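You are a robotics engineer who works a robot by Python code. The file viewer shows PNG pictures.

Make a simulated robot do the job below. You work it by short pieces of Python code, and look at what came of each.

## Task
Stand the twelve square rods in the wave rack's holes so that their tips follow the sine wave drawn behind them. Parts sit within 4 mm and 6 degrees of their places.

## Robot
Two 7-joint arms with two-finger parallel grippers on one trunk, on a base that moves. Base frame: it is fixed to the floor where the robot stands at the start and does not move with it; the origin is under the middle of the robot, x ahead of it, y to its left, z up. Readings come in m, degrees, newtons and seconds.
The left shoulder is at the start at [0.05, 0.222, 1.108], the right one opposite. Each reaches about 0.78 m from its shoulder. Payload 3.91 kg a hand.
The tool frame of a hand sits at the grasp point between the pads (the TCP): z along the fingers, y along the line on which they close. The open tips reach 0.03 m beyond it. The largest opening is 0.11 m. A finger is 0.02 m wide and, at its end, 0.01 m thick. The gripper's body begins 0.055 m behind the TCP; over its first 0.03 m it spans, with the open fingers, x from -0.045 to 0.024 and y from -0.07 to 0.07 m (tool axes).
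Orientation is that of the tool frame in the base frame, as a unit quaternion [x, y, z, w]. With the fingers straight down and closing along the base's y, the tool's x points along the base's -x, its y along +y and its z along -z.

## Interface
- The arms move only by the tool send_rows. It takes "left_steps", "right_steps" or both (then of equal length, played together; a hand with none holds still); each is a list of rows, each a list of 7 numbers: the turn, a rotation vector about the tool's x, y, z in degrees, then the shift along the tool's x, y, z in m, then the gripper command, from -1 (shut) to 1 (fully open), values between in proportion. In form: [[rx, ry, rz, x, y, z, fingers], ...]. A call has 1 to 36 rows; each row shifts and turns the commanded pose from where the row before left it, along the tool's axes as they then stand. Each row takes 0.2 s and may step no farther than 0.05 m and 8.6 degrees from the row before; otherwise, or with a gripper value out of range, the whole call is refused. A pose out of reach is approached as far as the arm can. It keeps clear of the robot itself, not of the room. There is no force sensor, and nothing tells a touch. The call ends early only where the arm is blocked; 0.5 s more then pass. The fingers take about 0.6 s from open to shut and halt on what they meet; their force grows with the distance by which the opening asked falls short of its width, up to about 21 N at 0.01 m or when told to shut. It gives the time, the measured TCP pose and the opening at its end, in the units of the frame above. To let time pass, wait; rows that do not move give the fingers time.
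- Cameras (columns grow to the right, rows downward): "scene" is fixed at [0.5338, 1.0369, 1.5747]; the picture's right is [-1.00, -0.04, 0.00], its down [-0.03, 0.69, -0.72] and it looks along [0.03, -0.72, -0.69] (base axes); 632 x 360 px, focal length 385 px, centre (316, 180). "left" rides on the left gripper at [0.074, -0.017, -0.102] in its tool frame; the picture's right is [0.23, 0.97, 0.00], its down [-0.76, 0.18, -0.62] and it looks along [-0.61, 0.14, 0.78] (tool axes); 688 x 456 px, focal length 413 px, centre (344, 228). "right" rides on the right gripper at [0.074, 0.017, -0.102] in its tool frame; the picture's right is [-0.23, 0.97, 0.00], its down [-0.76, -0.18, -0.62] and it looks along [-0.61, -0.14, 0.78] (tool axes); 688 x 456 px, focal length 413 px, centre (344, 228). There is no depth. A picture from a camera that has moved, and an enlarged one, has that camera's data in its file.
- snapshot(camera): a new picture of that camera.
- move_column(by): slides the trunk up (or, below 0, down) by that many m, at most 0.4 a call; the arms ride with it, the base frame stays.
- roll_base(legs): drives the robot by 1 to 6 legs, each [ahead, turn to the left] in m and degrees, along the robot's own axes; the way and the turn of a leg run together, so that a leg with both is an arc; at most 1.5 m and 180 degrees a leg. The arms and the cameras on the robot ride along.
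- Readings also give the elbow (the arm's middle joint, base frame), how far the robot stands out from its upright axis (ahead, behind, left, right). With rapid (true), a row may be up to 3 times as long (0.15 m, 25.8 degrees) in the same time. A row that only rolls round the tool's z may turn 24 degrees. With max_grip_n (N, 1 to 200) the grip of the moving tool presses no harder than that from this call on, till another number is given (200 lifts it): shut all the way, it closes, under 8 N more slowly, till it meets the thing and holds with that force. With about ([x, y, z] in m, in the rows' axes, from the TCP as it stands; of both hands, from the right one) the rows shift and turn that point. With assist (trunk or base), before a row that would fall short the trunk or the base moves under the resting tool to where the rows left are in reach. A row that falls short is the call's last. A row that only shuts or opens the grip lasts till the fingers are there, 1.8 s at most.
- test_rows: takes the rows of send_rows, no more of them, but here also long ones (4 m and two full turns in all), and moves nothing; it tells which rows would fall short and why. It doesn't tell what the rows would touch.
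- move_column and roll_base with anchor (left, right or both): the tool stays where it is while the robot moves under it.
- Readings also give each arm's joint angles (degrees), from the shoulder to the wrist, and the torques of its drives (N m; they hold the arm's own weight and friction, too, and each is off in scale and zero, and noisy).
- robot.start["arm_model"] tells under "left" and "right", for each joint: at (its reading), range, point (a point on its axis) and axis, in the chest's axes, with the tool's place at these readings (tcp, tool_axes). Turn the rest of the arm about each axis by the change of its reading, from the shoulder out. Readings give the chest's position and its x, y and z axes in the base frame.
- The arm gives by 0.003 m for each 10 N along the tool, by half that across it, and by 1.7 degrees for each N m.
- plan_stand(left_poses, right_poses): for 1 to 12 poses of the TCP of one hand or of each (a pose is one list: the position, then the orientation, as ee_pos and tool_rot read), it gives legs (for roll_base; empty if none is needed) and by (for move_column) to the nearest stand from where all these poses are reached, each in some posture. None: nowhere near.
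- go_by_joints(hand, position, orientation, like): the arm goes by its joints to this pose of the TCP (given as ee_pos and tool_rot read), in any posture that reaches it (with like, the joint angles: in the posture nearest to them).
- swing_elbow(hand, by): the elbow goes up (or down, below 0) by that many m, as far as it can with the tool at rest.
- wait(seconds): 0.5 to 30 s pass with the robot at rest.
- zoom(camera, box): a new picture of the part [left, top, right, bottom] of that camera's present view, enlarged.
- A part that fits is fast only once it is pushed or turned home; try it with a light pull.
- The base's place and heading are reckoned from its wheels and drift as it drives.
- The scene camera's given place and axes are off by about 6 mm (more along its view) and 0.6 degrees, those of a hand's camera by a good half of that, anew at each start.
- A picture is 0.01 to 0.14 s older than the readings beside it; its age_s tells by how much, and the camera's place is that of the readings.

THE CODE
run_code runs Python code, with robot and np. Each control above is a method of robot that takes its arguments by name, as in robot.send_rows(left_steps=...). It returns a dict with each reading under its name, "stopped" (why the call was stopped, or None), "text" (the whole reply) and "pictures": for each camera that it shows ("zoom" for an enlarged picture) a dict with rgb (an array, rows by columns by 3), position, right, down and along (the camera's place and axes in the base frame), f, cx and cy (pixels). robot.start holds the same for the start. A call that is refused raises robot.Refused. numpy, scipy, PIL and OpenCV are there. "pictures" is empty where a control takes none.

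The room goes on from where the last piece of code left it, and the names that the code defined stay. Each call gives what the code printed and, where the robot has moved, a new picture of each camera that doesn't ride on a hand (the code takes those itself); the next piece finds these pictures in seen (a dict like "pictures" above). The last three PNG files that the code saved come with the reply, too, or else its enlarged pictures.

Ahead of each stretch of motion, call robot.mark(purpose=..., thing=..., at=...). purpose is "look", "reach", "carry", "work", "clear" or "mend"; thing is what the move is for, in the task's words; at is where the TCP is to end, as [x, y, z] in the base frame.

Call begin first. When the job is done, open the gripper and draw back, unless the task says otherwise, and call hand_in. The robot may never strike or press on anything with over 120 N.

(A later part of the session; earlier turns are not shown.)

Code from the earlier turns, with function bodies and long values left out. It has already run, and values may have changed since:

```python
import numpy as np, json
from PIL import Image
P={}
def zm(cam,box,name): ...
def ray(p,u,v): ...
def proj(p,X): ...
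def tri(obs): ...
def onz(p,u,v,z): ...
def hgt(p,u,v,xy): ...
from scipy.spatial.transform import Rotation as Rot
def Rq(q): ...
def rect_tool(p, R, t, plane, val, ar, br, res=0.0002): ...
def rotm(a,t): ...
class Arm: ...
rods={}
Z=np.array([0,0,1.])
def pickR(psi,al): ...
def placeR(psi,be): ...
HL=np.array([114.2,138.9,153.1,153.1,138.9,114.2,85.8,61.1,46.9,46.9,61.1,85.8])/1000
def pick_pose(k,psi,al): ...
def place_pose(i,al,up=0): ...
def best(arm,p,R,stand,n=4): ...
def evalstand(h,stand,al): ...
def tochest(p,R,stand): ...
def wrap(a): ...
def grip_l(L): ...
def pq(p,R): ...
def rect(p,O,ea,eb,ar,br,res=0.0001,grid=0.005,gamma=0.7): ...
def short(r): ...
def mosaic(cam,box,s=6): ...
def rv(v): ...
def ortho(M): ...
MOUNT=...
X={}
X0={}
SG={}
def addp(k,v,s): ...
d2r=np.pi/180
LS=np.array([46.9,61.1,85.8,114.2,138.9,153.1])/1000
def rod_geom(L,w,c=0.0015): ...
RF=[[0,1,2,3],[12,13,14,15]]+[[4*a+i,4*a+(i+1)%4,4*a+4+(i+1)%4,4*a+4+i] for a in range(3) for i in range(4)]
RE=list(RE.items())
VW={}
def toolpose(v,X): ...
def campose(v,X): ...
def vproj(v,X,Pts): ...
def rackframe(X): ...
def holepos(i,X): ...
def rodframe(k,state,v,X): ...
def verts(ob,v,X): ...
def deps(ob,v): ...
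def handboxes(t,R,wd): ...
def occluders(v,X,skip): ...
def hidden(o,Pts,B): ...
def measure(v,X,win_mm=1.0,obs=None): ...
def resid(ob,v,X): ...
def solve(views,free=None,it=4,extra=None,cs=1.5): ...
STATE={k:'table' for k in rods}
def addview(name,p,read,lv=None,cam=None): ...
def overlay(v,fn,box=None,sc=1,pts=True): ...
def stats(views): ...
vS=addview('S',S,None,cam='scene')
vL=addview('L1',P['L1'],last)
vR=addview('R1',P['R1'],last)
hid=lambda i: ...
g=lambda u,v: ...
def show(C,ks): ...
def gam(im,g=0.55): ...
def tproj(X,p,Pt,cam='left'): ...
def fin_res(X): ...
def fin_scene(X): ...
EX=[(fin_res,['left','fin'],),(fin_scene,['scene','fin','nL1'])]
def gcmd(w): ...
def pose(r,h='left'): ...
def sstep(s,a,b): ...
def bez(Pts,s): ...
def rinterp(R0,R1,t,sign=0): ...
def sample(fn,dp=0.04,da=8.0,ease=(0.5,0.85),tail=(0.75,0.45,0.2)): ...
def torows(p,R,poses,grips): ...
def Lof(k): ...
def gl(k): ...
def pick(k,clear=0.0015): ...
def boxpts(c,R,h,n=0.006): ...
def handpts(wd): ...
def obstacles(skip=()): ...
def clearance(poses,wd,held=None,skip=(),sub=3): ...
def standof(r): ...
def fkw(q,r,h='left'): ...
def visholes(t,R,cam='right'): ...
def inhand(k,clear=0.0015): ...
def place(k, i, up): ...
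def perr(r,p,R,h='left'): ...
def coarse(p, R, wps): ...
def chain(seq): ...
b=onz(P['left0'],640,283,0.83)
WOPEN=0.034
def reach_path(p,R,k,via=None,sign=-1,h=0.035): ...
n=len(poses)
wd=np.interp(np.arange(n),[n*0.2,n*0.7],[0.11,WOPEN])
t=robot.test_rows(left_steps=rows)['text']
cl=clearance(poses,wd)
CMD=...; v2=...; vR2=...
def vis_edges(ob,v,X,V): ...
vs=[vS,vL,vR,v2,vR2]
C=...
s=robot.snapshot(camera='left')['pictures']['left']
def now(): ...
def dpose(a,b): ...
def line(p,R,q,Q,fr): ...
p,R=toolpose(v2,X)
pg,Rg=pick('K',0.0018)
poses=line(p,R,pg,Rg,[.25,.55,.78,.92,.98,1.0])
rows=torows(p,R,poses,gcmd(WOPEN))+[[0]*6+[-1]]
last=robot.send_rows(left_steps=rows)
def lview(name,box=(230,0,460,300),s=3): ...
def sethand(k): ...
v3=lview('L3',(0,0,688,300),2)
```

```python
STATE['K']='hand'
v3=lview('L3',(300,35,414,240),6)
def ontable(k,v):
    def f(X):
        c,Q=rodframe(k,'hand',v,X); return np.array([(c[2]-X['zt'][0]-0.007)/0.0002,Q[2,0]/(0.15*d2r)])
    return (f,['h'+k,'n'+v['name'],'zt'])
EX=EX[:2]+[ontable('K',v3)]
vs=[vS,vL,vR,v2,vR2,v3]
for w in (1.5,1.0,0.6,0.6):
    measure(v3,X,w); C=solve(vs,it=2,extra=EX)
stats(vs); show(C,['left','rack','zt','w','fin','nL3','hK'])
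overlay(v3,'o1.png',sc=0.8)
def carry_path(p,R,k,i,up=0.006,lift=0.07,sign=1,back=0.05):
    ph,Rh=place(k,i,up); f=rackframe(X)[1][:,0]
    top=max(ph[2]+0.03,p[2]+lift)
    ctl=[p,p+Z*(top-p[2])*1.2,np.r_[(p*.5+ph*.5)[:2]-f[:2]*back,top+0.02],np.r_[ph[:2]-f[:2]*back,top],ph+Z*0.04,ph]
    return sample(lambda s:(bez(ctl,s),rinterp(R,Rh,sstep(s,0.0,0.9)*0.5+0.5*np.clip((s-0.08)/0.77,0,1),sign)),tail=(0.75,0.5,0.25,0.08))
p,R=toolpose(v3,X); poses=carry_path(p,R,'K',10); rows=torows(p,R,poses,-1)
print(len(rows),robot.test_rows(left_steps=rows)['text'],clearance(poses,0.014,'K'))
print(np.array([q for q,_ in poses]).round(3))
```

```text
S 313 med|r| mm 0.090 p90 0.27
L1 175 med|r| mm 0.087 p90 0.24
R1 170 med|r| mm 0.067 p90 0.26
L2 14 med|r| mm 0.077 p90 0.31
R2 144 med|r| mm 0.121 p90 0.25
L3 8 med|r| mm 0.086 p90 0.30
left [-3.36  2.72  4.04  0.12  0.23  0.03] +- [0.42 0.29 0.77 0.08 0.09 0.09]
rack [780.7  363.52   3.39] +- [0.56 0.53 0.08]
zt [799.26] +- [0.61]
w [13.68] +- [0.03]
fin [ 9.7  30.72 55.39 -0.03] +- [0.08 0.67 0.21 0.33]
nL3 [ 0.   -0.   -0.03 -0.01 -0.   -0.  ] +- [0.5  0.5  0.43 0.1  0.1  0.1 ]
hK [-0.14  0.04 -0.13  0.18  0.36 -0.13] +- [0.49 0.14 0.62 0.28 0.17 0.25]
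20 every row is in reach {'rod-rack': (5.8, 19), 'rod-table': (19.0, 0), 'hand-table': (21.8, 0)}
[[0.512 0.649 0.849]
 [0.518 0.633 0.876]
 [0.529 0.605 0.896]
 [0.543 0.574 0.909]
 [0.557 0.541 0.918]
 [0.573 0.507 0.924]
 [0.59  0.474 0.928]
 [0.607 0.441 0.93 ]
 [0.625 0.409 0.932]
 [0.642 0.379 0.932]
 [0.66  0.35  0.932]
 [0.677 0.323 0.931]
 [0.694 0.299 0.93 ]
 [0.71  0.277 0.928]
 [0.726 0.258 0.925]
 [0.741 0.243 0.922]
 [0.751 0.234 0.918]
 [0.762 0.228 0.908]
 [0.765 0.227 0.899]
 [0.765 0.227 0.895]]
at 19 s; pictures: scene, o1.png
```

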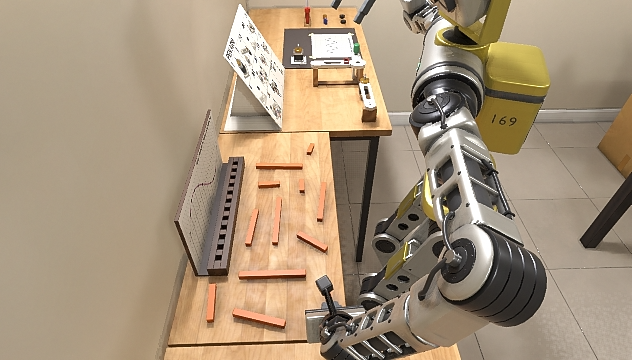

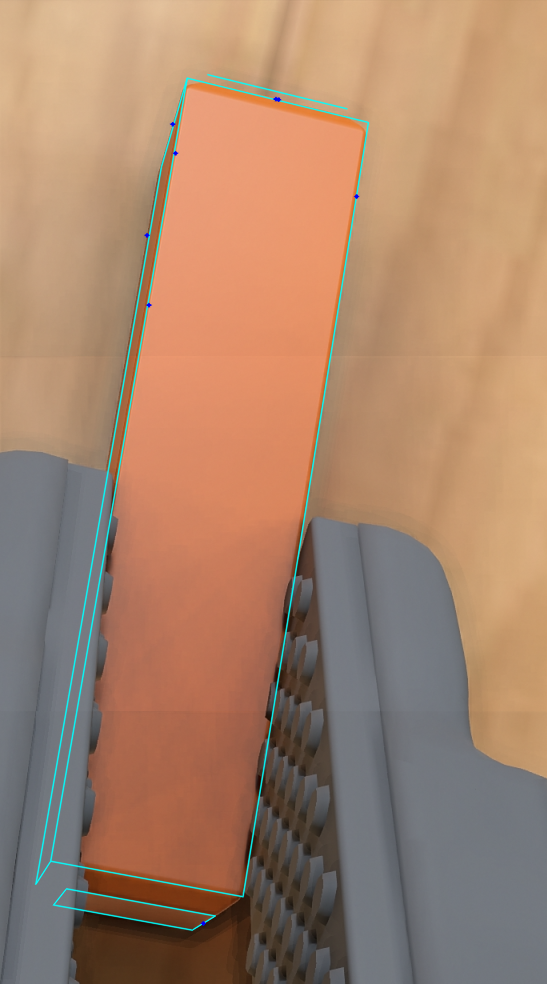

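```python
poses=carry_path(p,R,'K',10,up=0.009); rows=torows(p,R,poses,-1)
robot.mark(purpose='carry',thing='square rod, 61 mm',at=place('K',10,-0.025)[0].tolist())
last=robot.send_rows(left_steps=rows); CMD=poses[-1]; print(short(last)); print(dpose(pose(last),CMD),dpose(now(),CMD))
def boxaround(cam,Pts,m=10,v=None):
    s=robot.snapshot(camera=cam)['pictures'][cam]; tmp=addview('tmp',s,last,cam=cam); uv,_=vproj(tmp,X,np.array(Pts)); del VW['tmp']
    for D in (X,X0,SG): D.pop('ntmp',None)
    return [uv[:,0].min()-m,uv[:,1].min()-m,uv[:,0].max()+m,uv[:,1].max()+m]
def hoverviews(tag,k,i):
    a=lview('L'+tag,(0,0,688,300),3)
    hp=holepos(i,X); Pts=[hp+[x,y,z] for x in (-.025,.025) for y in (-.06,.06) for z in (0,Lof(k)+.01)]
    b=addview('S'+tag,mosaic('scene',boxaround('scene',Pts,4),6),last,lv='L'+tag)
    c=addview('R'+tag,mosaic('right',boxaround('right',Pts,4),6),last,lv='L'+tag)
    # the right hand has not moved: share its pose
    c['t'],c['R']=vR2['t'],vR2['R']; c['name']='R2'; c['tag']='R'+tag
    for D in (X,X0,SG): D.pop('nR'+tag,None)
    for v in (b,c): v['hands']['left']=(a['t'],a['R'],last['left_width'])
    return a,b,c
hv=hoverviews('4','K',10)
overlay(hv[0],'o1.png',sc=0.65); overlay(hv[1],'o2.png',sc=2); overlay(hv[2],'o3.png',sc=1.3);
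```

```text
{'stopped': None, 'time': 23.7, 'left_ee_pos': [0.7664, 0.229, 0.8986], 'left_tool_rot': [-0.032, 0.923, 0.01, 0.384], 'left_width': 0.0129, 'left_joint angles': [73.2, 15.5, -99.0, 88.8, -151.5, 84.3, -76.2], 'left_joint torques': [18.13, -0.89, 8.22, 1.44, -0.67, 0.13, 0.01], 'left_elbow': [0.6211, 0.4987, 1.1056], 'chest position': [0.2291, 0.3139, 1.1935], 'robot x, y, heading': [0.2291, 0.3121, -15.4]}
(array([1.21, 1.75, 0.23]), array([-0.49,  0.16,  0.25])) (array([1.14, 0.95, 0.54]), array([-0.45,  0.19,  0.17]))
at 24 s; pictures: scene, o1.png, o2.png, o3.png
```

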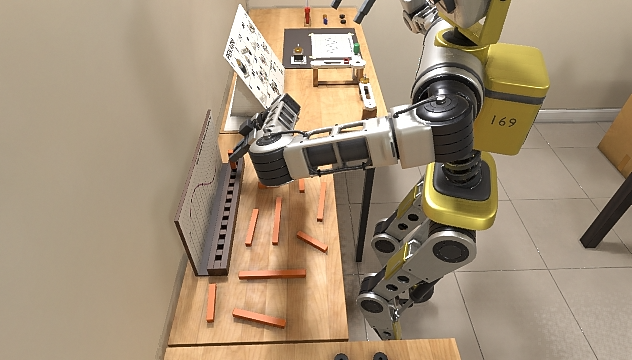

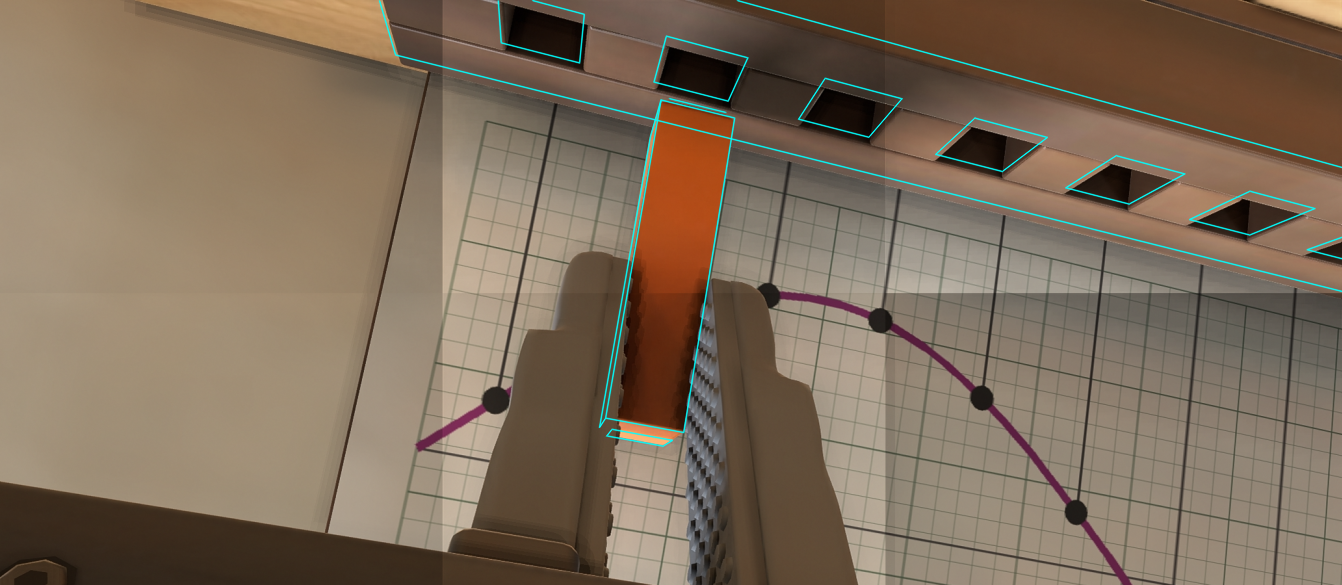

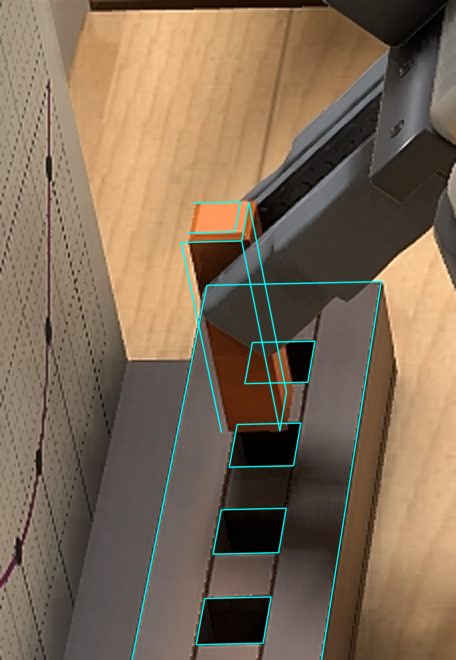

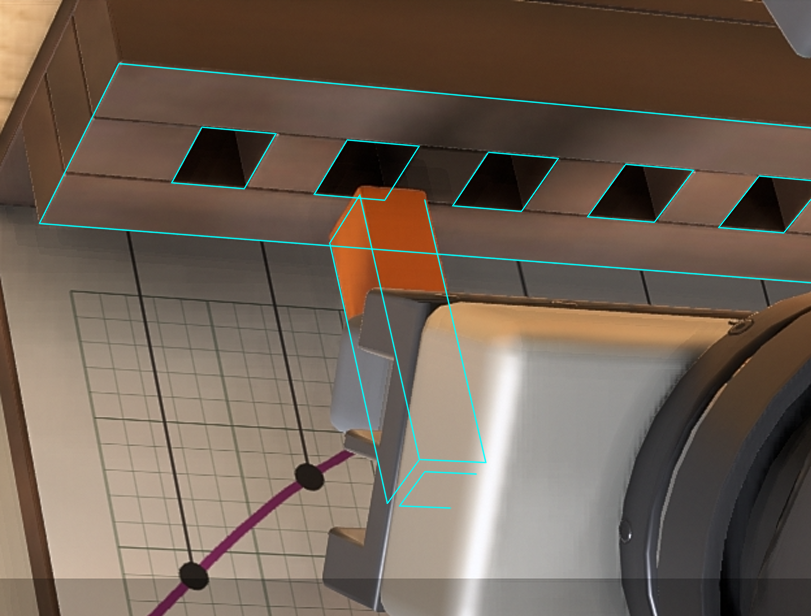

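```python
def vis_edges(ob,v,X,V):
    if ob=='rack': return [(4*a+i,4*a+(i+1)%4) for a in range(13) for i in range(4)]
    o,_=campose(v,X); cen=V.mean(0); fr=[]; uv,_=vproj(v,X,V)
    for f in RF:
        n=np.cross(V[f[1]]-V[f[0]],V[f[2]]-V[f[0]]); m=V[f].mean(0); n*=np.sign(n@(m-cen))/np.linalg.norm(n)
        fr.append(n@(o-m)/np.linalg.norm(o-m))
    out=[]
    for (a,b),fs in RE:
        if np.linalg.norm(V[a]-V[b])<0.005: continue
        t=uv[b]-uv[a]; t/=np.linalg.norm(t)+1e-9; ws=[]
        for f in fs:
            if fr[f]>0:
                e=uv[[i for i in RF[f] if i not in (a,b)]].mean(0)-uv[a]; ws.append(abs(t[0]*e[1]-t[1]*e[0]))
        if not ws: continue
        sil=len(ws)==1
        if min(ws)<3.0 and not (sil and (abs(a-b)!=4 or ws[0]<1.0)): continue
        # a crease beside a thin silhouette face is too close to tell apart
        if v['state'][ob]=='table' and V[[a,b],2].max()<X['zt'][0]+0.003: continue
        out.append((a,b))
    return out
def handboxes(t,R,wd):
    B=[]
    for s in (-1,1):
        B+=[((0,s*(wd/2+.0055),.016),(.011,.006,.0158)),((0,s*(wd/2+.008),-.026),(.013,.0085,.03))]
    B+=[((0,0,-.085),(.026,.074,.031)),((-.03,0,-.10),(.017,.03,.025)),((0,0,-.17),(.048,.05,.07))]
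    return [(t+R@np.array(c),R,np.array(h)) for c,h in B]
for v in hv[1:]: v['skip']=[k for k in rods if k!='K']
vs=[vS,vL,vR,v2,vR2,v3]+list(hv)
for v in vs[:6]: measure(v,X,0.6)
for w in (2.2,1.5,1.0,0.6,0.6):
    for v in hv: measure(v,X,w)
    C=solve(vs,it=2,extra=EX)
stats(vs); show(C,['scene','left','right','rack','zt','rh','w','fin','nL1','nL2','nL3','nL4','hK'])
def footerr(k,i,v):
    c,Q=rodframe(k,'hand',v,X); o,Rr=rackframe(X); b=c+Q[:,0]*Lof(k)/2
    Qn=Rr@np.array([[0,0,1.],[0,1,0],[-1,0,0]])
    return (Rr.T@(b-holepos(i,X))*1000).round(2),np.degrees(Rr.T@Rot.from_matrix(Q@Qn.T).as_rotvec()).round(2)
print('foot (fwd,left,up) mm; tilt',footerr('K',10,hv[0]))
overlay(hv[0],'o1.png',box=(600,0,1600,720)); overlay(hv[1],'o2.png',sc=2.5); overlay(hv[2],'o3.png',sc=1.3);
```

```text
S 333 med|r| mm 0.099 p90 0.30
L1 186 med|r| mm 0.088 p90 0.26
R1 178 med|r| mm 0.068 p90 0.25
L2 14 med|r| mm 0.071 p90 0.30
R2 150 med|r| mm 0.102 p90 0.23
L3 8 med|r| mm 0.117 p90 0.29
L4 41 med|r| mm 0.116 p90 0.34
S4 30 med|r| mm 0.128 p90 0.39
R2 23 med|r| mm 0.077 p90 0.15
scene [ 0.32  2.28 -6.4  -0.26  0.03 -0.58] +- [0.91 0.73 0.96 0.03 0.04 0.07]
left [-3.21  2.55  3.32  0.08  0.28 -0.01] +- [0.34 0.25 0.6  0.07 0.08 0.07]
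right [ 2.03  1.89 -5.31 -0.15  0.05  0.3 ] +- [0.7  0.75 0.89 0.08 0.09 0.09]
rack [781.08 364.1    3.46] +- [0.42 0.34 0.07]
zt [799.85] +- [0.48]
rh [29.64] +- [0.09]
w [13.71] +- [0.02]
fin [ 9.72 30.34 55.51  0.09] +- [0.08 0.6  0.19 0.29]
nL1 [ 0.38  0.12 -0.02 -0.07 -0.06 -0.07] +- [0.39 0.39 0.38 0.07 0.08 0.06]
nL2 [-0.18 -0.17 -0.05  0.    0.02  0.04] +- [0.4  0.41 0.37 0.1  0.1  0.08]
nL3 [ 0.    0.    0.03 -0.02 -0.    0.  ] +- [0.5  0.5  0.35 0.09 0.1  0.1 ]
nL4 [-0.37 -0.28 -0.23  0.06  0.1  -0.03] +- [0.42 0.39 0.37 0.06 0.08 0.08]
hK [-0.45 -0.01 -0.66  0.3   0.36 -0.15] +- [0.41 0.1  0.46 0.24 0.13 0.15]
foot (fwd,left,up) mm; tilt (array([-0.62, -0.35,  8.97]), array([-0.39,  0.31, -0.04]))
at 24 s; pictures: o1.png, o2.png, o3.png
```

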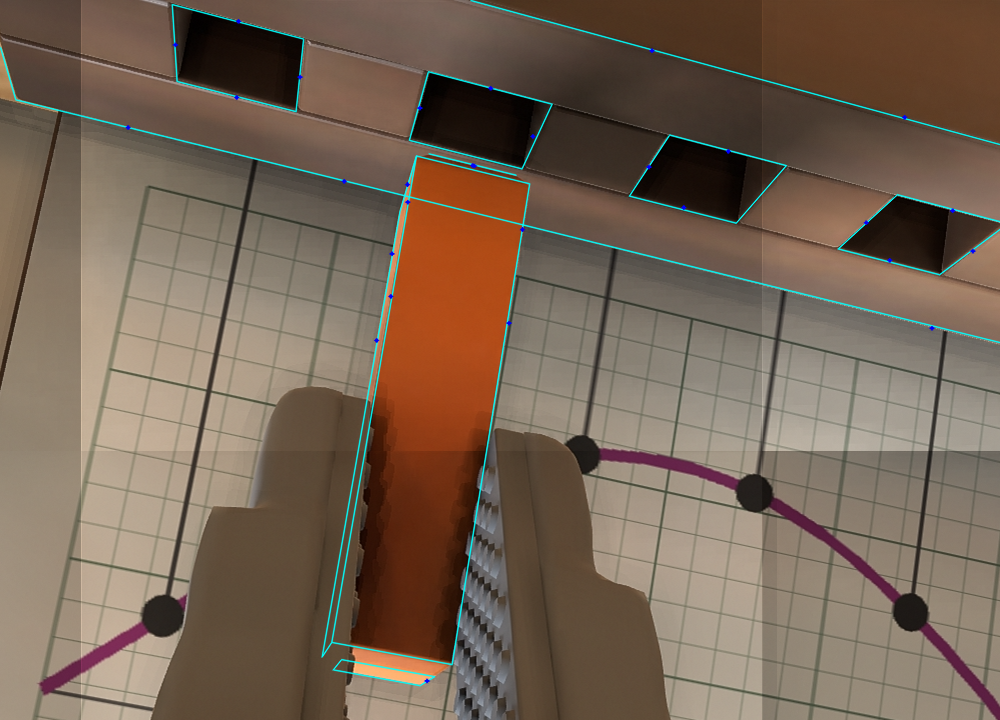

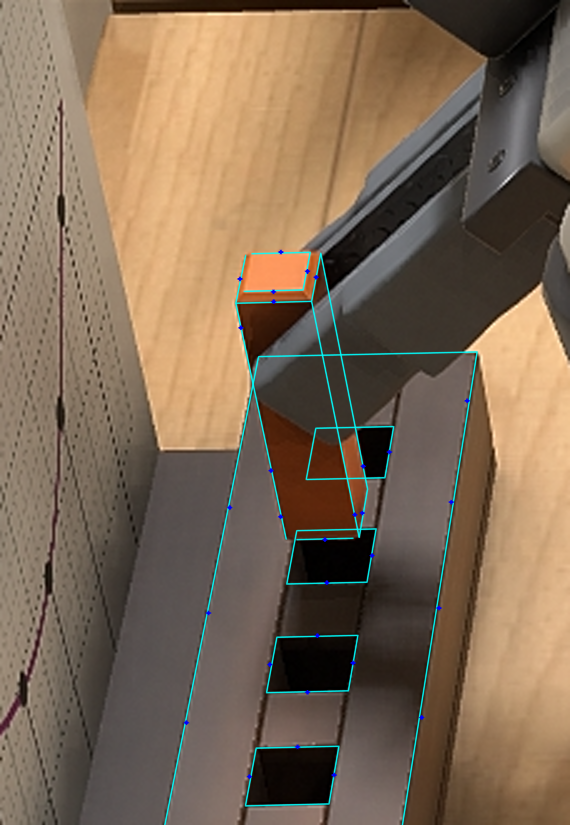

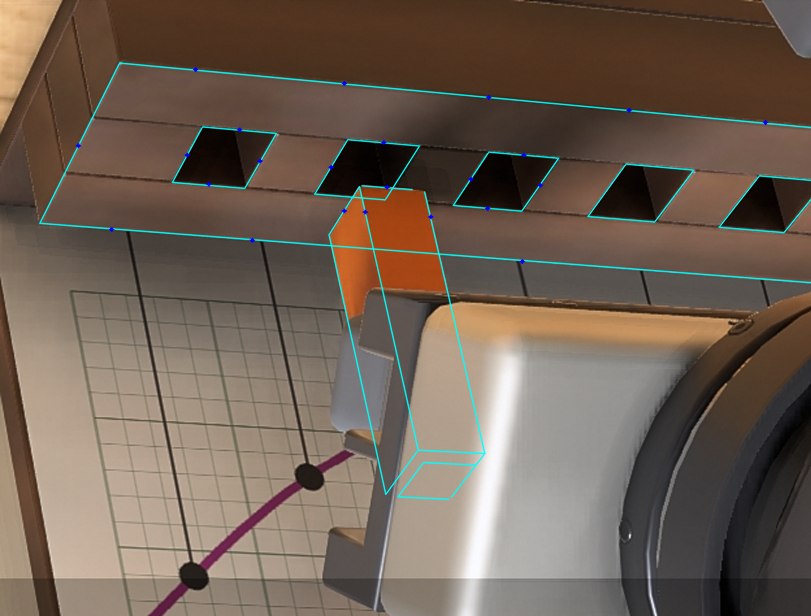

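```python
def insert(k,i,v,ups=(5.5,2.5,-0.5,-5,-11,-17,-22,-24.5)):
    p,R=toolpose(v,X); poses=[place(k,i,u/1000) for u in ups]
    rows=torows(p,R,poses,-1); t=robot.test_rows(left_steps=rows)['text']
    assert t.startswith('every'),t
    r=robot.send_rows(left_steps=rows); return r,poses[-1]
print(last['left_joint torques'])
last,CMD=insert('K',10,hv[0]); print(short(last)); print(dpose(pose(last),CMD),dpose(now(),CMD))
h5=hoverviews('5','K',10)
overlay(h5[0],'o1.png',box=(600,0,1600,720)); overlay(h5[1],'o2.png',sc=2.5);
```

```text
[18.13, -0.89, 8.22, 1.44, -0.67, 0.13, 0.01]
{'stopped': None, 'time': 25.6, 'left_ee_pos': [0.7675, 0.2283, 0.8659], 'left_tool_rot': [-0.03, 0.922, 0.014, 0.385], 'left_width': 0.0129, 'left_joint angles': [72.8, 13.5, -104.6, 84.7, -151.7, 80.1, -72.6], 'left_joint torques': [17.86, -0.85, 7.38, 0.75, -0.45, 0.31, 0.01], 'left_elbow': [0.6198, 0.4908, 1.1012], 'chest position': [0.2291, 0.3138, 1.1933], 'robot x, y, heading': [0.2291, 0.3121, -15.4]}
(array([1.25, 0.43, 0.81]), array([0.01, 0.02, 0.04])) (array([1.08, 0.74, 1.54]), array([0.05, 0.1 , 0.05]))
at 26 s; pictures: scene, o1.png, o2.png
```

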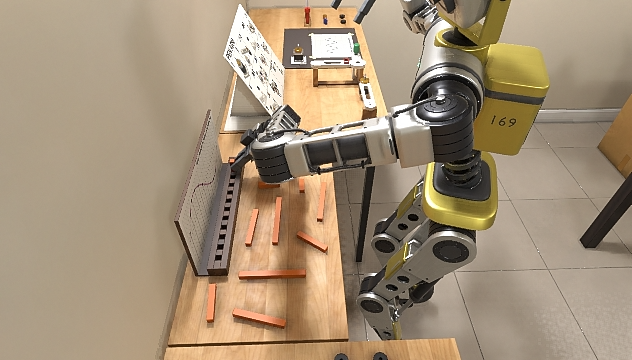

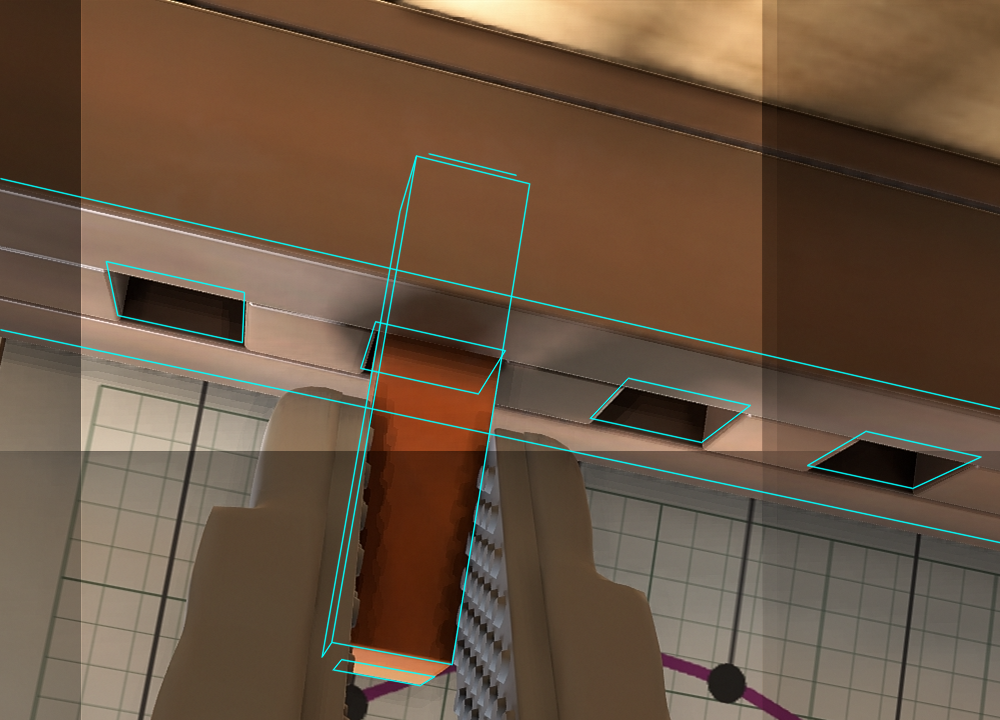

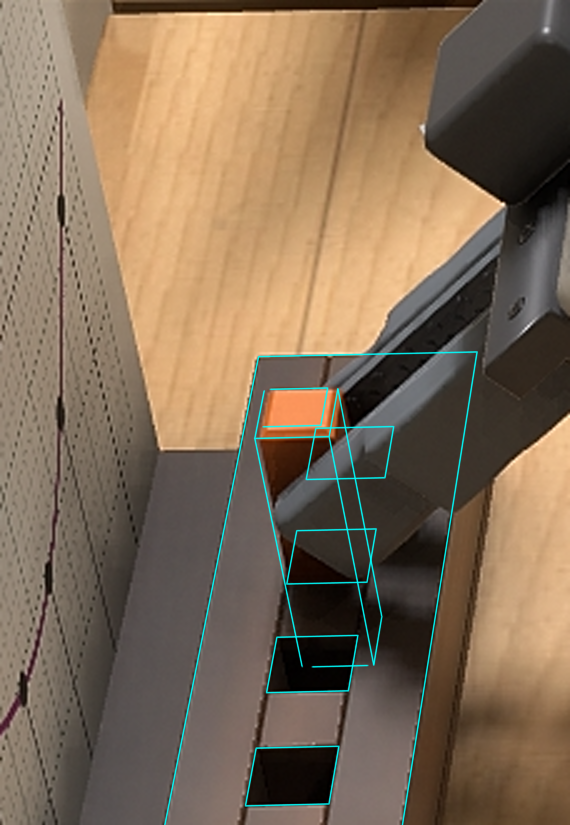

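```python
def fitlocal(views,free,wins=(2.0,1.3,0.8,0.6),extra=None):
    for w in wins:
        for v in views: measure(v,X,w)
        C=solve(views,free=free,it=2,extra=extra)
    return C
for v in h5[1:]: v['skip']=[k for k in rods if k!='K']
C=fitlocal(list(h5),['nL5']); stats(h5); show(C,['nL5']); print(footerr('K',10,h5[0]), dpose(toolpose(h5[0],X),CMD))
def seat(k,i):
    STATE[k]='rack'; rods[k]['hole']=i; addp('p'+k,[0,0,-0.0007,0,0,0],[.0005,.0005,.003,1*d2r,1.5*d2r,1.5*d2r])
WREL=0.021
def next_path(p,R,k,sign=-1,h=0.03,rise=0.03,side=(0,0,0)):
    pg,Rg=pick(k); pre=pg+Z*h-Rg[:,2]*0.006; d=-R[:,2]; p1=p+d*0.028
    top=max(p1[2]+rise,pre[2]+0.04)
    ctl=[p1,p1+d*0.05,np.r_[((p1+d*0.05)*.5+pre*.5)[:2],top]+np.array(side),pre+Z*0.05,pre]
    def fn(s):
        if s<0.1: return p+(p1-p)*s/0.1,R
        s=(s-0.1)/0.9; return bez(ctl,s),rinterp(R,Rg,0.5*sstep(s,0,0.95)+0.5*np.clip((s-0.04)/0.88,0,1),sign)
    poses=sample(fn,ease=(0.3,0.6),tail=(0.75,0.45,0.2,0.06))
    wd=[WREL if np.linalg.norm(q-p)<0.05 else WOPEN for q,_ in poses]
    return poses,wd
def testchain(p,R,poses,more):
    # thin the real path and append coarse way points
    ps=poses[2::3]+[poses[-1]]; ps+=coarse(*poses[-1],more)
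    return robot.test_rows(left_steps=torows(p,R,ps,0))['text']
def after(k,i):
    pg,Rg=pick(k); ph,Rh=place(k,i,0.006)
    return [(pg,Rg,0,1),(pg+Z*.05,Rg,0,1),(ph+Z*.03-np.array([.03,0,0]),Rh,1,3),(ph,Rh,0,1),(ph-Z*.032,Rh,0,1),(ph-Z*.03-Rh[:,2]*.05,Rh,0,1)]
seat('K',10)
p,R=toolpose(h5[0],X); poses,wd=next_path(p,R,'A')
print(len(poses),clearance(poses,wd)); print(np.array([q for q,_ in poses]).round(3))
print(testchain(p,R,poses,after('A',9)))
```

```text
L5 29 med|r| mm 0.174 p90 0.35
S5 19 med|r| mm 0.206 p90 0.35
R2 5 med|r| mm 0.072 p90 0.11
nL5 [-0.77 -0.35 -0.65 -0.02  0.1   0.02] +- [0.12 0.09 0.07 0.04 0.09 0.09]
(array([  0.12,   0.44, -23.68]), array([0.04, 0.19, 0.07])) (array([0.31, 0.39, 0.89]), array([0.03, 0.2 , 0.07]))
19 {'hand-K': (3.2, 0), 'hand-rack': (16.7, 0), 'hand-A': (24.5, 18)}
[[0.758 0.228 0.874]
 [0.741 0.226 0.891]
 [0.727 0.222 0.9  ]
 [0.713 0.217 0.905]
 [0.701 0.211 0.909]
 [0.689 0.204 0.911]
 [0.677 0.198 0.912]
 [0.666 0.191 0.912]
 [0.655 0.184 0.912]
 [0.644 0.177 0.911]
 [0.633 0.17  0.909]
 [0.623 0.164 0.907]
 [0.613 0.157 0.903]
 [0.603 0.15  0.898]
 [0.594 0.144 0.891]
 [0.588 0.14  0.883]
 [0.585 0.138 0.874]
 [0.584 0.137 0.866]
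 [0.584 0.137 0.864]]
every row is in reach
at 26 s; pictures: scene
```

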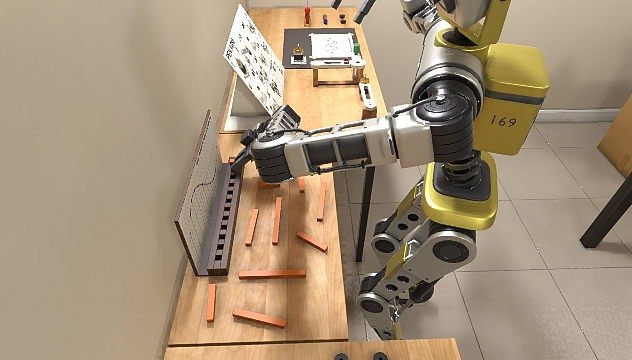

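```python
def nm(k): return 'square rod, %d mm'%round(LS[rods[k]['cls']]*1000)
def release(k,p):
    robot.mark(purpose='clear',thing=nm(k),at=[float(a) for a in p])
    return robot.send_rows(left_steps=[[0]*6+[gcmd(WREL)]])
def goreach(p,R,k,poses,wd):
    rows=torows(p,R,poses,[gcmd(w) for w in wd]); t=robot.test_rows(left_steps=rows)['text']; assert t.startswith('every'),t
    robot.mark(purpose='reach',thing=nm(k),at=pick(k)[0].tolist())
    return robot.send_rows(left_steps=rows)
last=release('K',p); print(last['left_width'],dpose(now(),(p,R)))
last=goreach(p,R,'A',poses,wd); CMD=poses[-1]; print(short(last)); print(dpose(pose(last),CMD),dpose(now(),CMD))
v6=lview('L6',(0,0,688,300),3)
C=fitlocal([v6],['nL6']); stats([v6]); show(C,['nL6']); print(dpose(toolpose(v6,X),CMD))
overlay(v6,'o1.png',sc=0.65)
Pts=[holepos(j,X)+[x,0,z] for j in (0,11) for x in (-.03,.05) for z in (0,.14)]
s6=addview('S6',mosaic('scene',boxaround('scene',Pts,4),6),last,lv='L6'); overlay(s6,'o2.png',sc=1);
```

```text
0.0209 (array([-0.88,  0.68, -0.19]), array([-0.07, -0.05,  0.06]))
{'stopped': None, 'time': 30.6, 'left_ee_pos': [0.5833, 0.1378, 0.8619], 'left_tool_rot': [-0.575, 0.724, -0.237, -0.299], 'left_width': 0.034, 'left_joint angles': [39.1, 19.9, -64.2, 96.4, -115.4, 56.8, -30.5], 'left_joint torques': [13.85, -1.04, 6.64, 5.22, 0.22, -0.65, 0.06], 'left_elbow': [0.5376, 0.5462, 0.9781], 'chest position': [0.2287, 0.3132, 1.194], 'robot x, y, heading': [0.2291, 0.3121, -15.4]}
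(array([-0.3 ,  0.74, -2.23]), array([ 0.16,  0.  , -0.25])) (array([ 0.5 ,  1.05, -2.72]), array([ 0.21,  0.03, -0.17]))
L6 14 med|r| mm 0.058 p90 0.49
nL6 [ 0.65  0.02 -0.18  0.   -0.02  0.02] +- [0.13 0.14 0.37 0.1  0.1  0.09]
(array([ 1.15,  1.07, -2.9 ]), array([ 0.22,  0.01, -0.15]))
at 31 s; pictures: scene, o1.png, o2.png
```

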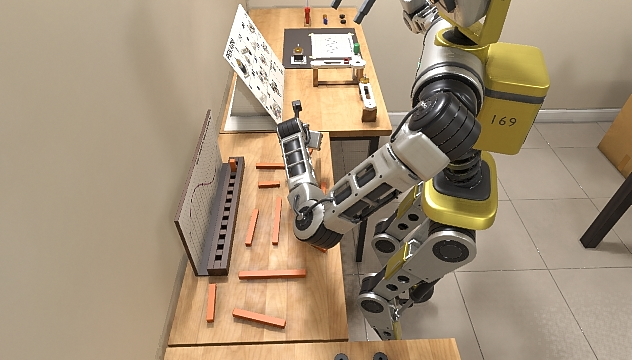

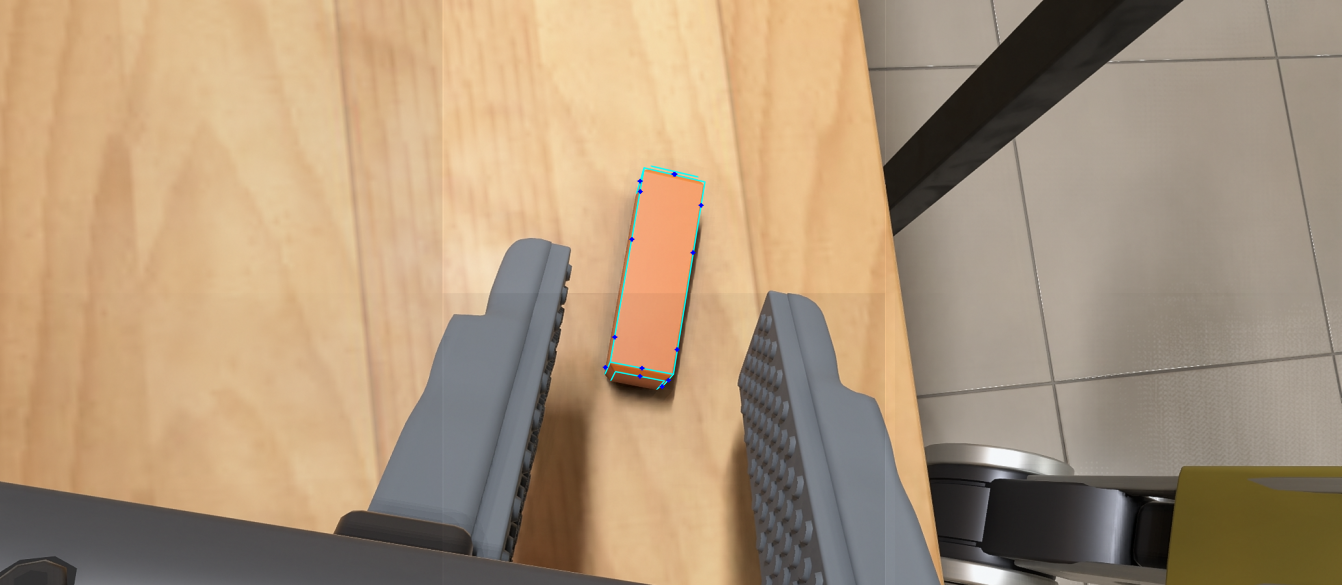

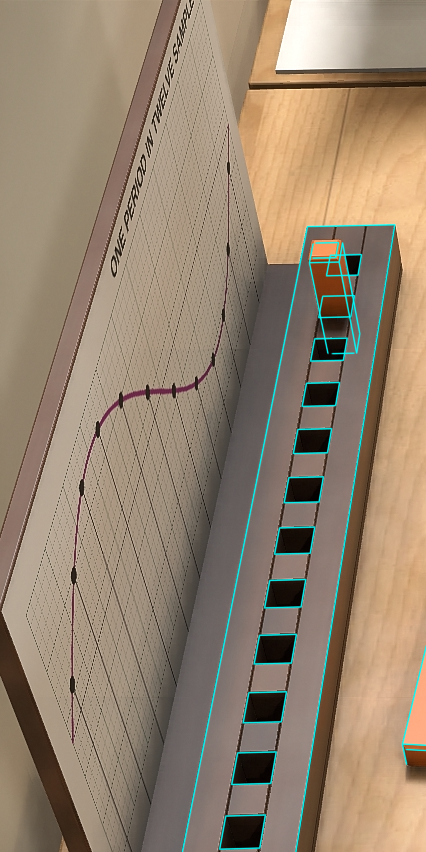

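```python
LOG=[]
def grasp(k,v,tag,clear=0.002):
    global last
    p,R=toolpose(v,X); pg,Rg=pick(k,clear)
    poses=line(p,R,pg,Rg,[.3,.62,.85,.96,1.0]); rows=torows(p,R,poses,gcmd(WOPEN))
    t=robot.test_rows(left_steps=rows)['text']; assert t.startswith('every'),t
    last=robot.send_rows(left_steps=rows); a,B=now(); e=(a+np.array(last['left_ee_pos']))/2-pg
    print('down',last['stopped'],dpose(pose(last),(pg,Rg)),dpose((a,B),(pg,Rg)),'elbow',last['left_elbow'])
    rows=[[0]*6+[-1]]
    if e[2]>0.0015 or e[2]<-0.0018:
        rows=[[0,0,0]+[float(c) for c in B.T@(-Z*e[2])]+[gcmd(WOPEN)]]+rows; print('height trimmed')
    last=robot.send_rows(left_steps=rows); print('shut',last['left_width'],last['left_joint angles'])
    inhand(k,clear); addp('h'+k,np.zeros(6),[.003,.0002,.0015,.3*d2r,.5*d2r,.3*d2r]); STATE[k]='hand'
    vg=lview('L'+tag,(290,0,461,262),4)
    ex=ontable(k,vg); solve([],free=['h'+k],extra=[ex])
    C=fitlocal([vg],['h'+k,'nL'+tag],extra=[ex]); stats([vg]); show(C,['h'+k,'nL'+tag])
    return vg,ex
v7,ex=grasp('A',v6,'7'); overlay(v7,'o1.png',sc=0.8)
EX.append(ex); vs+=[v6,v7]
p,R=toolpose(v7,X); poses=carry_path(p,R,'A',9,up=0.008); rows=torows(p,R,poses,-1)
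print(len(rows),robot.test_rows(left_steps=rows)['text'],clearance(poses,0.014,'A'))
print(clearance([place('A',9,u) for u in (0.008,-0.0245)],0.021))
```

```text
down None (array([-1.35,  0.48,  2.02]), array([ 0.22, -0.08, -0.22])) (array([-0.22,  1.24,  2.58]), array([ 0.23, -0.08, -0.21])) elbow [0.5295, 0.542, 0.9667]
height trimmed
shut 0.0132 [36.7, 18.5, -65.5, 91.5, -115.5, 52.5, -34.9]
L7 10 med|r| mm 0.033 p90 0.41
hA [ 0.98  0.05 -1.25  0.03 -0.3  -0.21] +- [0.15 0.08 0.36 0.27 0.16 0.24]
nL7 [-0.    0.    0.16 -0.01  0.    0.  ] +- [0.5  0.5  0.36 0.1  0.1  0.1 ]
19 every row is in reach {'hand-K': (6.5, 18), 'rod-rack': (8.9, 18), 'rod-K': (12.5, 15), 'rod-table': (17.7, 0), 'hand-table': (20.3, 0)}
{'hand-K': (2.3, 1), 'hand-rack': (5.2, 1)}
at 32 s; pictures: scene, o1.png
```

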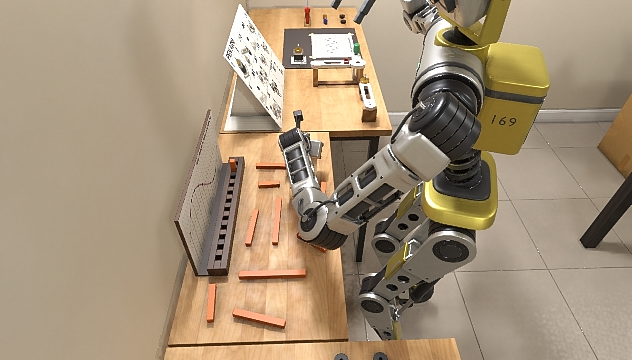

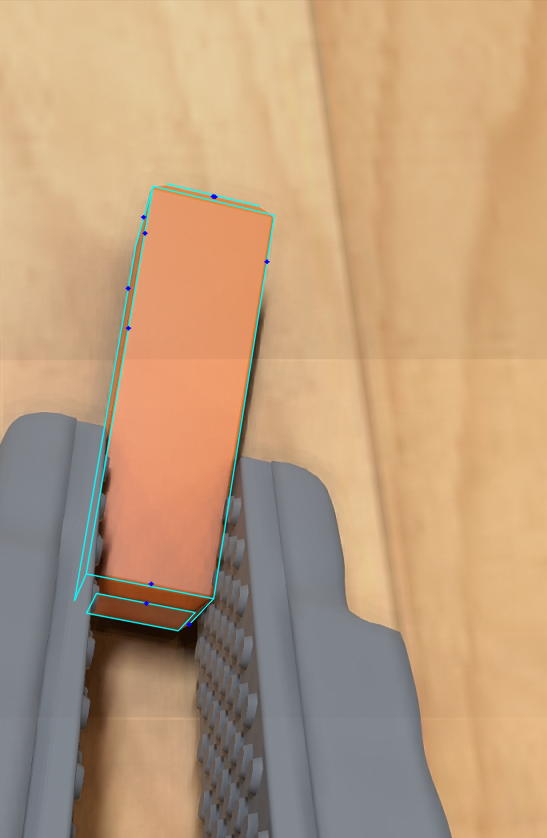

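```python
CH={'T':np.eye(4),'obs':[]}
def M4(p,R): M=np.eye(4);M[:3,:3]=R;M[:3,3]=p;return M
def send(rows):
    global last
    last=robot.send_rows(left_steps=rows)
    for r_ in rows: CH['T']=CH['T']@M4(np.array(r_[3:6]),rv(np.radians(r_[:3])))
    if last['stopped']: print('STOPPED',last['text'])
    return last
def chobs(v): CH['obs'].append((CH['T'].copy(),v))
def cmd_est(n=8):
    ob=CH['obs'][-n:]; Ms=[M4(*toolpose(v,X)) for T,v in ob]; Cn=Ms[-1]@np.linalg.inv(ob[-1][0])@CH['T']
    rel=[np.linalg.inv(CH['T'])@T for T,v in ob]
    from scipy.optimize import least_squares
    def f(x):
        Cc=M4(Cn[:3,3]+x[:3],rv(x[3:])@Cn[:3,:3]); r=[]
        for M,Rl in zip(Ms,rel):
            E=Cc@Rl; r+=list((M[:3,3]-E[:3,3])/.001)+list(Rot.from_matrix(M[:3,:3]@E[:3,:3].T).as_rotvec()/(.25*d2r))
        return np.array(r)
    s=least_squares(f,np.zeros(6),x_scale=1e-3,loss='soft_l1'); x=s.x
    return (Cn[:3,3]+x[:3],rv(x[3:])@Cn[:3,:3]),s.fun.reshape(-1,6)*[1,1,1,.25,.25,.25]
chobs(v7)
def docarry(k,i,rows,tag):
    robot.mark(purpose='carry',thing=nm(k),at=place(k,i,-0.025)[0].tolist())
    send(rows); print(short(last))
    hv=hoverviews(tag,k,i)
    for v in hv[1:]: v['skip']=[j for j in rods if j!=k]
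    hv[0]['skip']=[j for j in rods if j!=k]
    return hv
def fithover(k,i,hv,vg,ex):
    for w in (2.2,1.5,1.0,0.6,0.6):
        for v in hv: measure(v,X,w)
        C=solve(list(hv)+[vg],free=['h'+k,'n'+hv[0]['name'],'n'+vg['name']],it=2,extra=[ex])
    stats(hv); show(C,['h'+k,'n'+hv[0]['name']]); print('foot (fwd,left,up) mm; tilt',footerr(k,i,hv[0]))
    a=overlay(hv[0],None,box=(600,0,1600,720),sc=0.8); b=overlay(hv[1],None,sc=2); c=overlay(hv[2],None,sc=1)
    Hh=max(x.shape[0] for x in (b,c)); pad=lambda x,Hh:np.pad(x,((0,Hh-x.shape[0]),(0,0),(0,0)))
    Image.fromarray(a).save('o1.png'); Image.fromarray(np.hstack([pad(b,Hh),pad(c,Hh)])).save('o2.png')
hv=docarry('A',9,rows+[[0]*6+[-1]],'8'); CMD=poses[-1]; print(dpose(pose(last),CMD),dpose(now(),CMD))
fithover('A',9,hv,v7,ex); chobs(hv[0]); print(cmd_est()[1].round(2))
```

```text
{'stopped': None, 'time': 36.6, 'left_ee_pos': [0.7631, 0.2584, 0.8969], 'left_tool_rot': [-0.031, 0.923, 0.015, 0.383], 'left_width': 0.0131, 'left_joint angles': [75.2, 20.6, -102.5, 94.4, -150.7, 83.5, -73.9], 'left_joint torques': [17.99, -0.26, 8.24, 1.13, -0.63, 0.15, 0.02], 'left_elbow': [0.6257, 0.5266, 1.1141], 'chest position': [0.2287, 0.3133, 1.194], 'robot x, y, heading': [0.2291, 0.3121, -15.4]}
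(array([-2.11,  0.56,  1.5 ]), array([ 0.04, -0.38,  0.46])) (array([-1.98,  1.18,  1.09]), array([-0.07, -0.29,  0.34]))
L8 43 med|r| mm 0.179 p90 0.35
S8 23 med|r| mm 0.094 p90 0.38
R2 22 med|r| mm 0.083 p90 0.19
hA [ 1.06  0.06 -0.97 -0.09 -0.34 -0.27] +- [0.09 0.06 0.17 0.24 0.15 0.19]
nL8 [-0.28 -0.77  0.53  0.11  0.11 -0.05] +- [0.18 0.11 0.11 0.05 0.08 0.08]
foot (fwd,left,up) mm; tilt (array([-1.76,  0.68,  9.62]), array([-0.04, -0.22,  0.42]))
[[ 0.82  0.09 -0.39 -0.06  0.17 -0.2 ]
 [-0.82 -0.09  0.39 -0.   -0.02  0.1 ]]
at 37 s; pictures: scene, o1.png, o2.png
```

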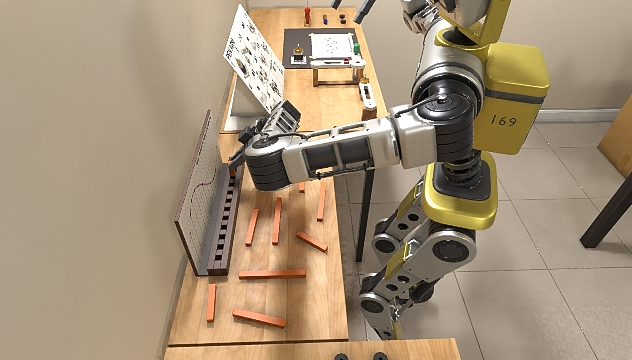

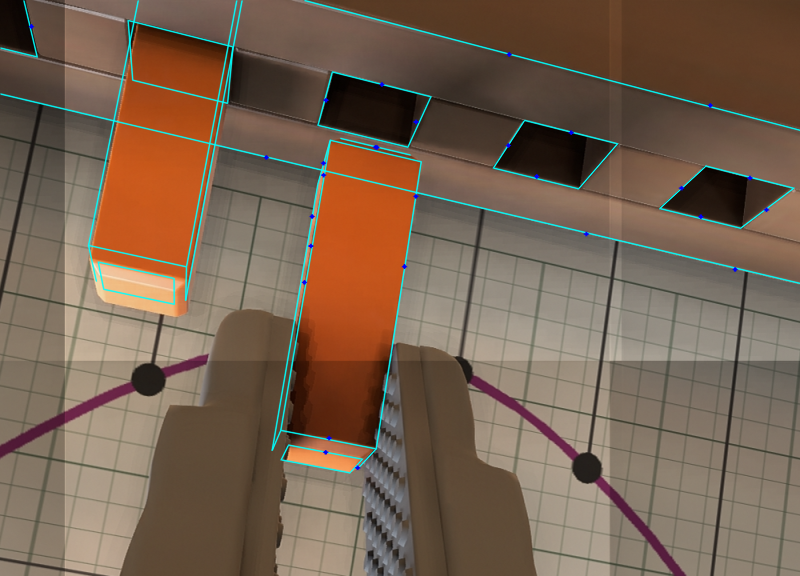

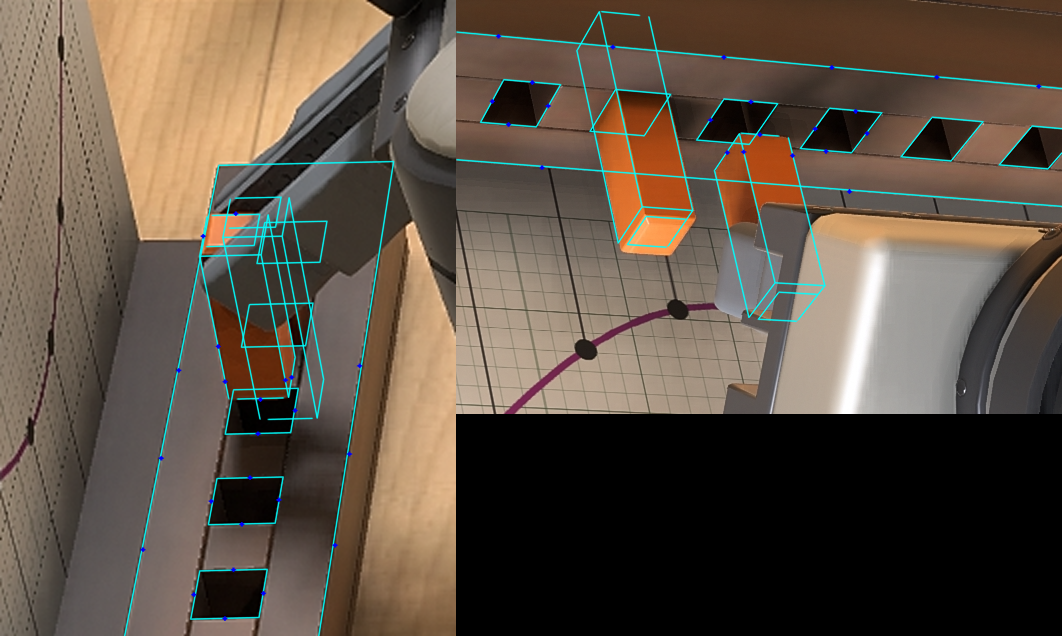

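```python
def fitstand(ks,views,wins=(2.5,1.5,1.0,0.6)):
    vv=[dict(v,m={},skip=()) for v in views]
    for w in wins:
        for v in vv: measure(v,X,w,obs=ks)
        C=solve(vv,free=['p'+k for k in ks],it=2)
    return vv,C
vv,C=fitstand(['K'],[hv[0],hv[2],s6]); show(C,['pK']); stats(vv)
c,Q=rodframe('K','rack',None,X); print('K top',c+Q[:,0]*Lof('K')/2)
def vray(v,u,w):
    o,Cc=campose(v,X); d=Cc@np.array([(u-v['cx'])/v['f'],(w-v['cy'])/v['f'],1]); return o,d/np.linalg.norm(d)
def vtri(obs):
    A=np.zeros((3,3));b=np.zeros(3); rs=[vray(*o) for o in obs]
    for o,d in rs: M=np.eye(3)-np.outer(d,d);A+=M;b+=M@o
    Xp=np.linalg.solve(A,b); return Xp,[round(1000*float(np.linalg.norm(np.cross(Xp-o,d))),2) for o,d in rs]
o,Rr=rackframe(X)
d11=vtri([(hv[0],600+148/.8,379/.8),(vS,306,363),(hv[2],678-456,309)]); print(d11,Rr.T@(d11[0]-o))
xb=(Rr.T@(d11[0]-o))[0]; DOT=[]
for u,w in [(150,798),(152,690),(160,602),(176,543),(199,514),(226,506),(252,504),(274,497),(291,474),(301,429),(306,363),(306,281)]:
    a,d=vray(vS,u,w); Xp=a+d*((o+Rr[:,0]*xb-a)@Rr[:,0])/(d@Rr[:,0]); DOT.append(Xp)
DOT=np.array(DOT); print(((DOT-o)@Rr*1000).round(1).T); print((DOT[:,2]-HL).round(4))
```

```text
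pK [-0.2   0.34 -0.57 -1.44  0.46 -0.04] +- [0.25 0.16 0.15 0.35 0.31 0.19]
L8 14 med|r| mm 0.172 p90 0.30
R2 8 med|r| mm 0.103 p90 0.14
S6 13 med|r| mm 0.224 p90 0.56
K top [0.7895 0.2297 0.8649]
(array([0.822 , 0.2409, 0.8706]), [8.02, 9.57, 12.07]) [ 0.0334 -0.1255  0.0411]
[[  33.4   33.4   33.4   33.4   33.4   33.4   33.4   33.4   33.4   33.4   33.4   33.4]
 [ 187.7  159.1  130.5  101.8   73.4   44.7   16.4  -11.2  -39.8  -68.   -97.3 -125.2]
 [ 120.1  142.8  156.3  156.4  143.   119.2   92.7   69.9   56.    56.5   69.5   93.6]]
[0.8354 0.8334 0.8326 0.8328 0.8335 0.8345 0.8364 0.8383 0.8386 0.8391 0.8379 0.8373]
at 37 s; pictures: none, as the robot has not moved
```

```python
a=overlay(vv[0],None,box=(650,0,950,520),sc=1.5); b=overlay(vv[1],None,box=(80,60,330,400),sc=2.29)
Hh=min(a.shape[0],b.shape[0]); Image.fromarray(np.hstack([a[:Hh],b[:Hh]])).save('o1.png')
print(vtri([(hv[0],600+148/.8,379/.8),(vS,306,363)]),vtri([(hv[0],600+148/.8,379/.8),(hv[2],678-456,309)]),vtri([(vS,306,363),(hv[2],678-456,309)]),vtri([(vS,306,363),(hv[2],585-456,349)]),vtri([(vS,306,281),(hv[2],585-456,349)]),sep='\n')
```

```text
(array([0.8339, 0.2325, 0.8669]), [0.26, 0.26])
(array([0.796 , 0.2348, 0.879 ]), [2.61, 2.61])
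(array([0.8224, 0.2477, 0.872 ]), [9.53, 9.53])
(array([0.8338, 0.2325, 0.8671]), [0.09, 0.09])
(array([0.8234, 0.2155, 0.8907]), [13.15, 13.15])
at 37 s; pictures: o1.png
```

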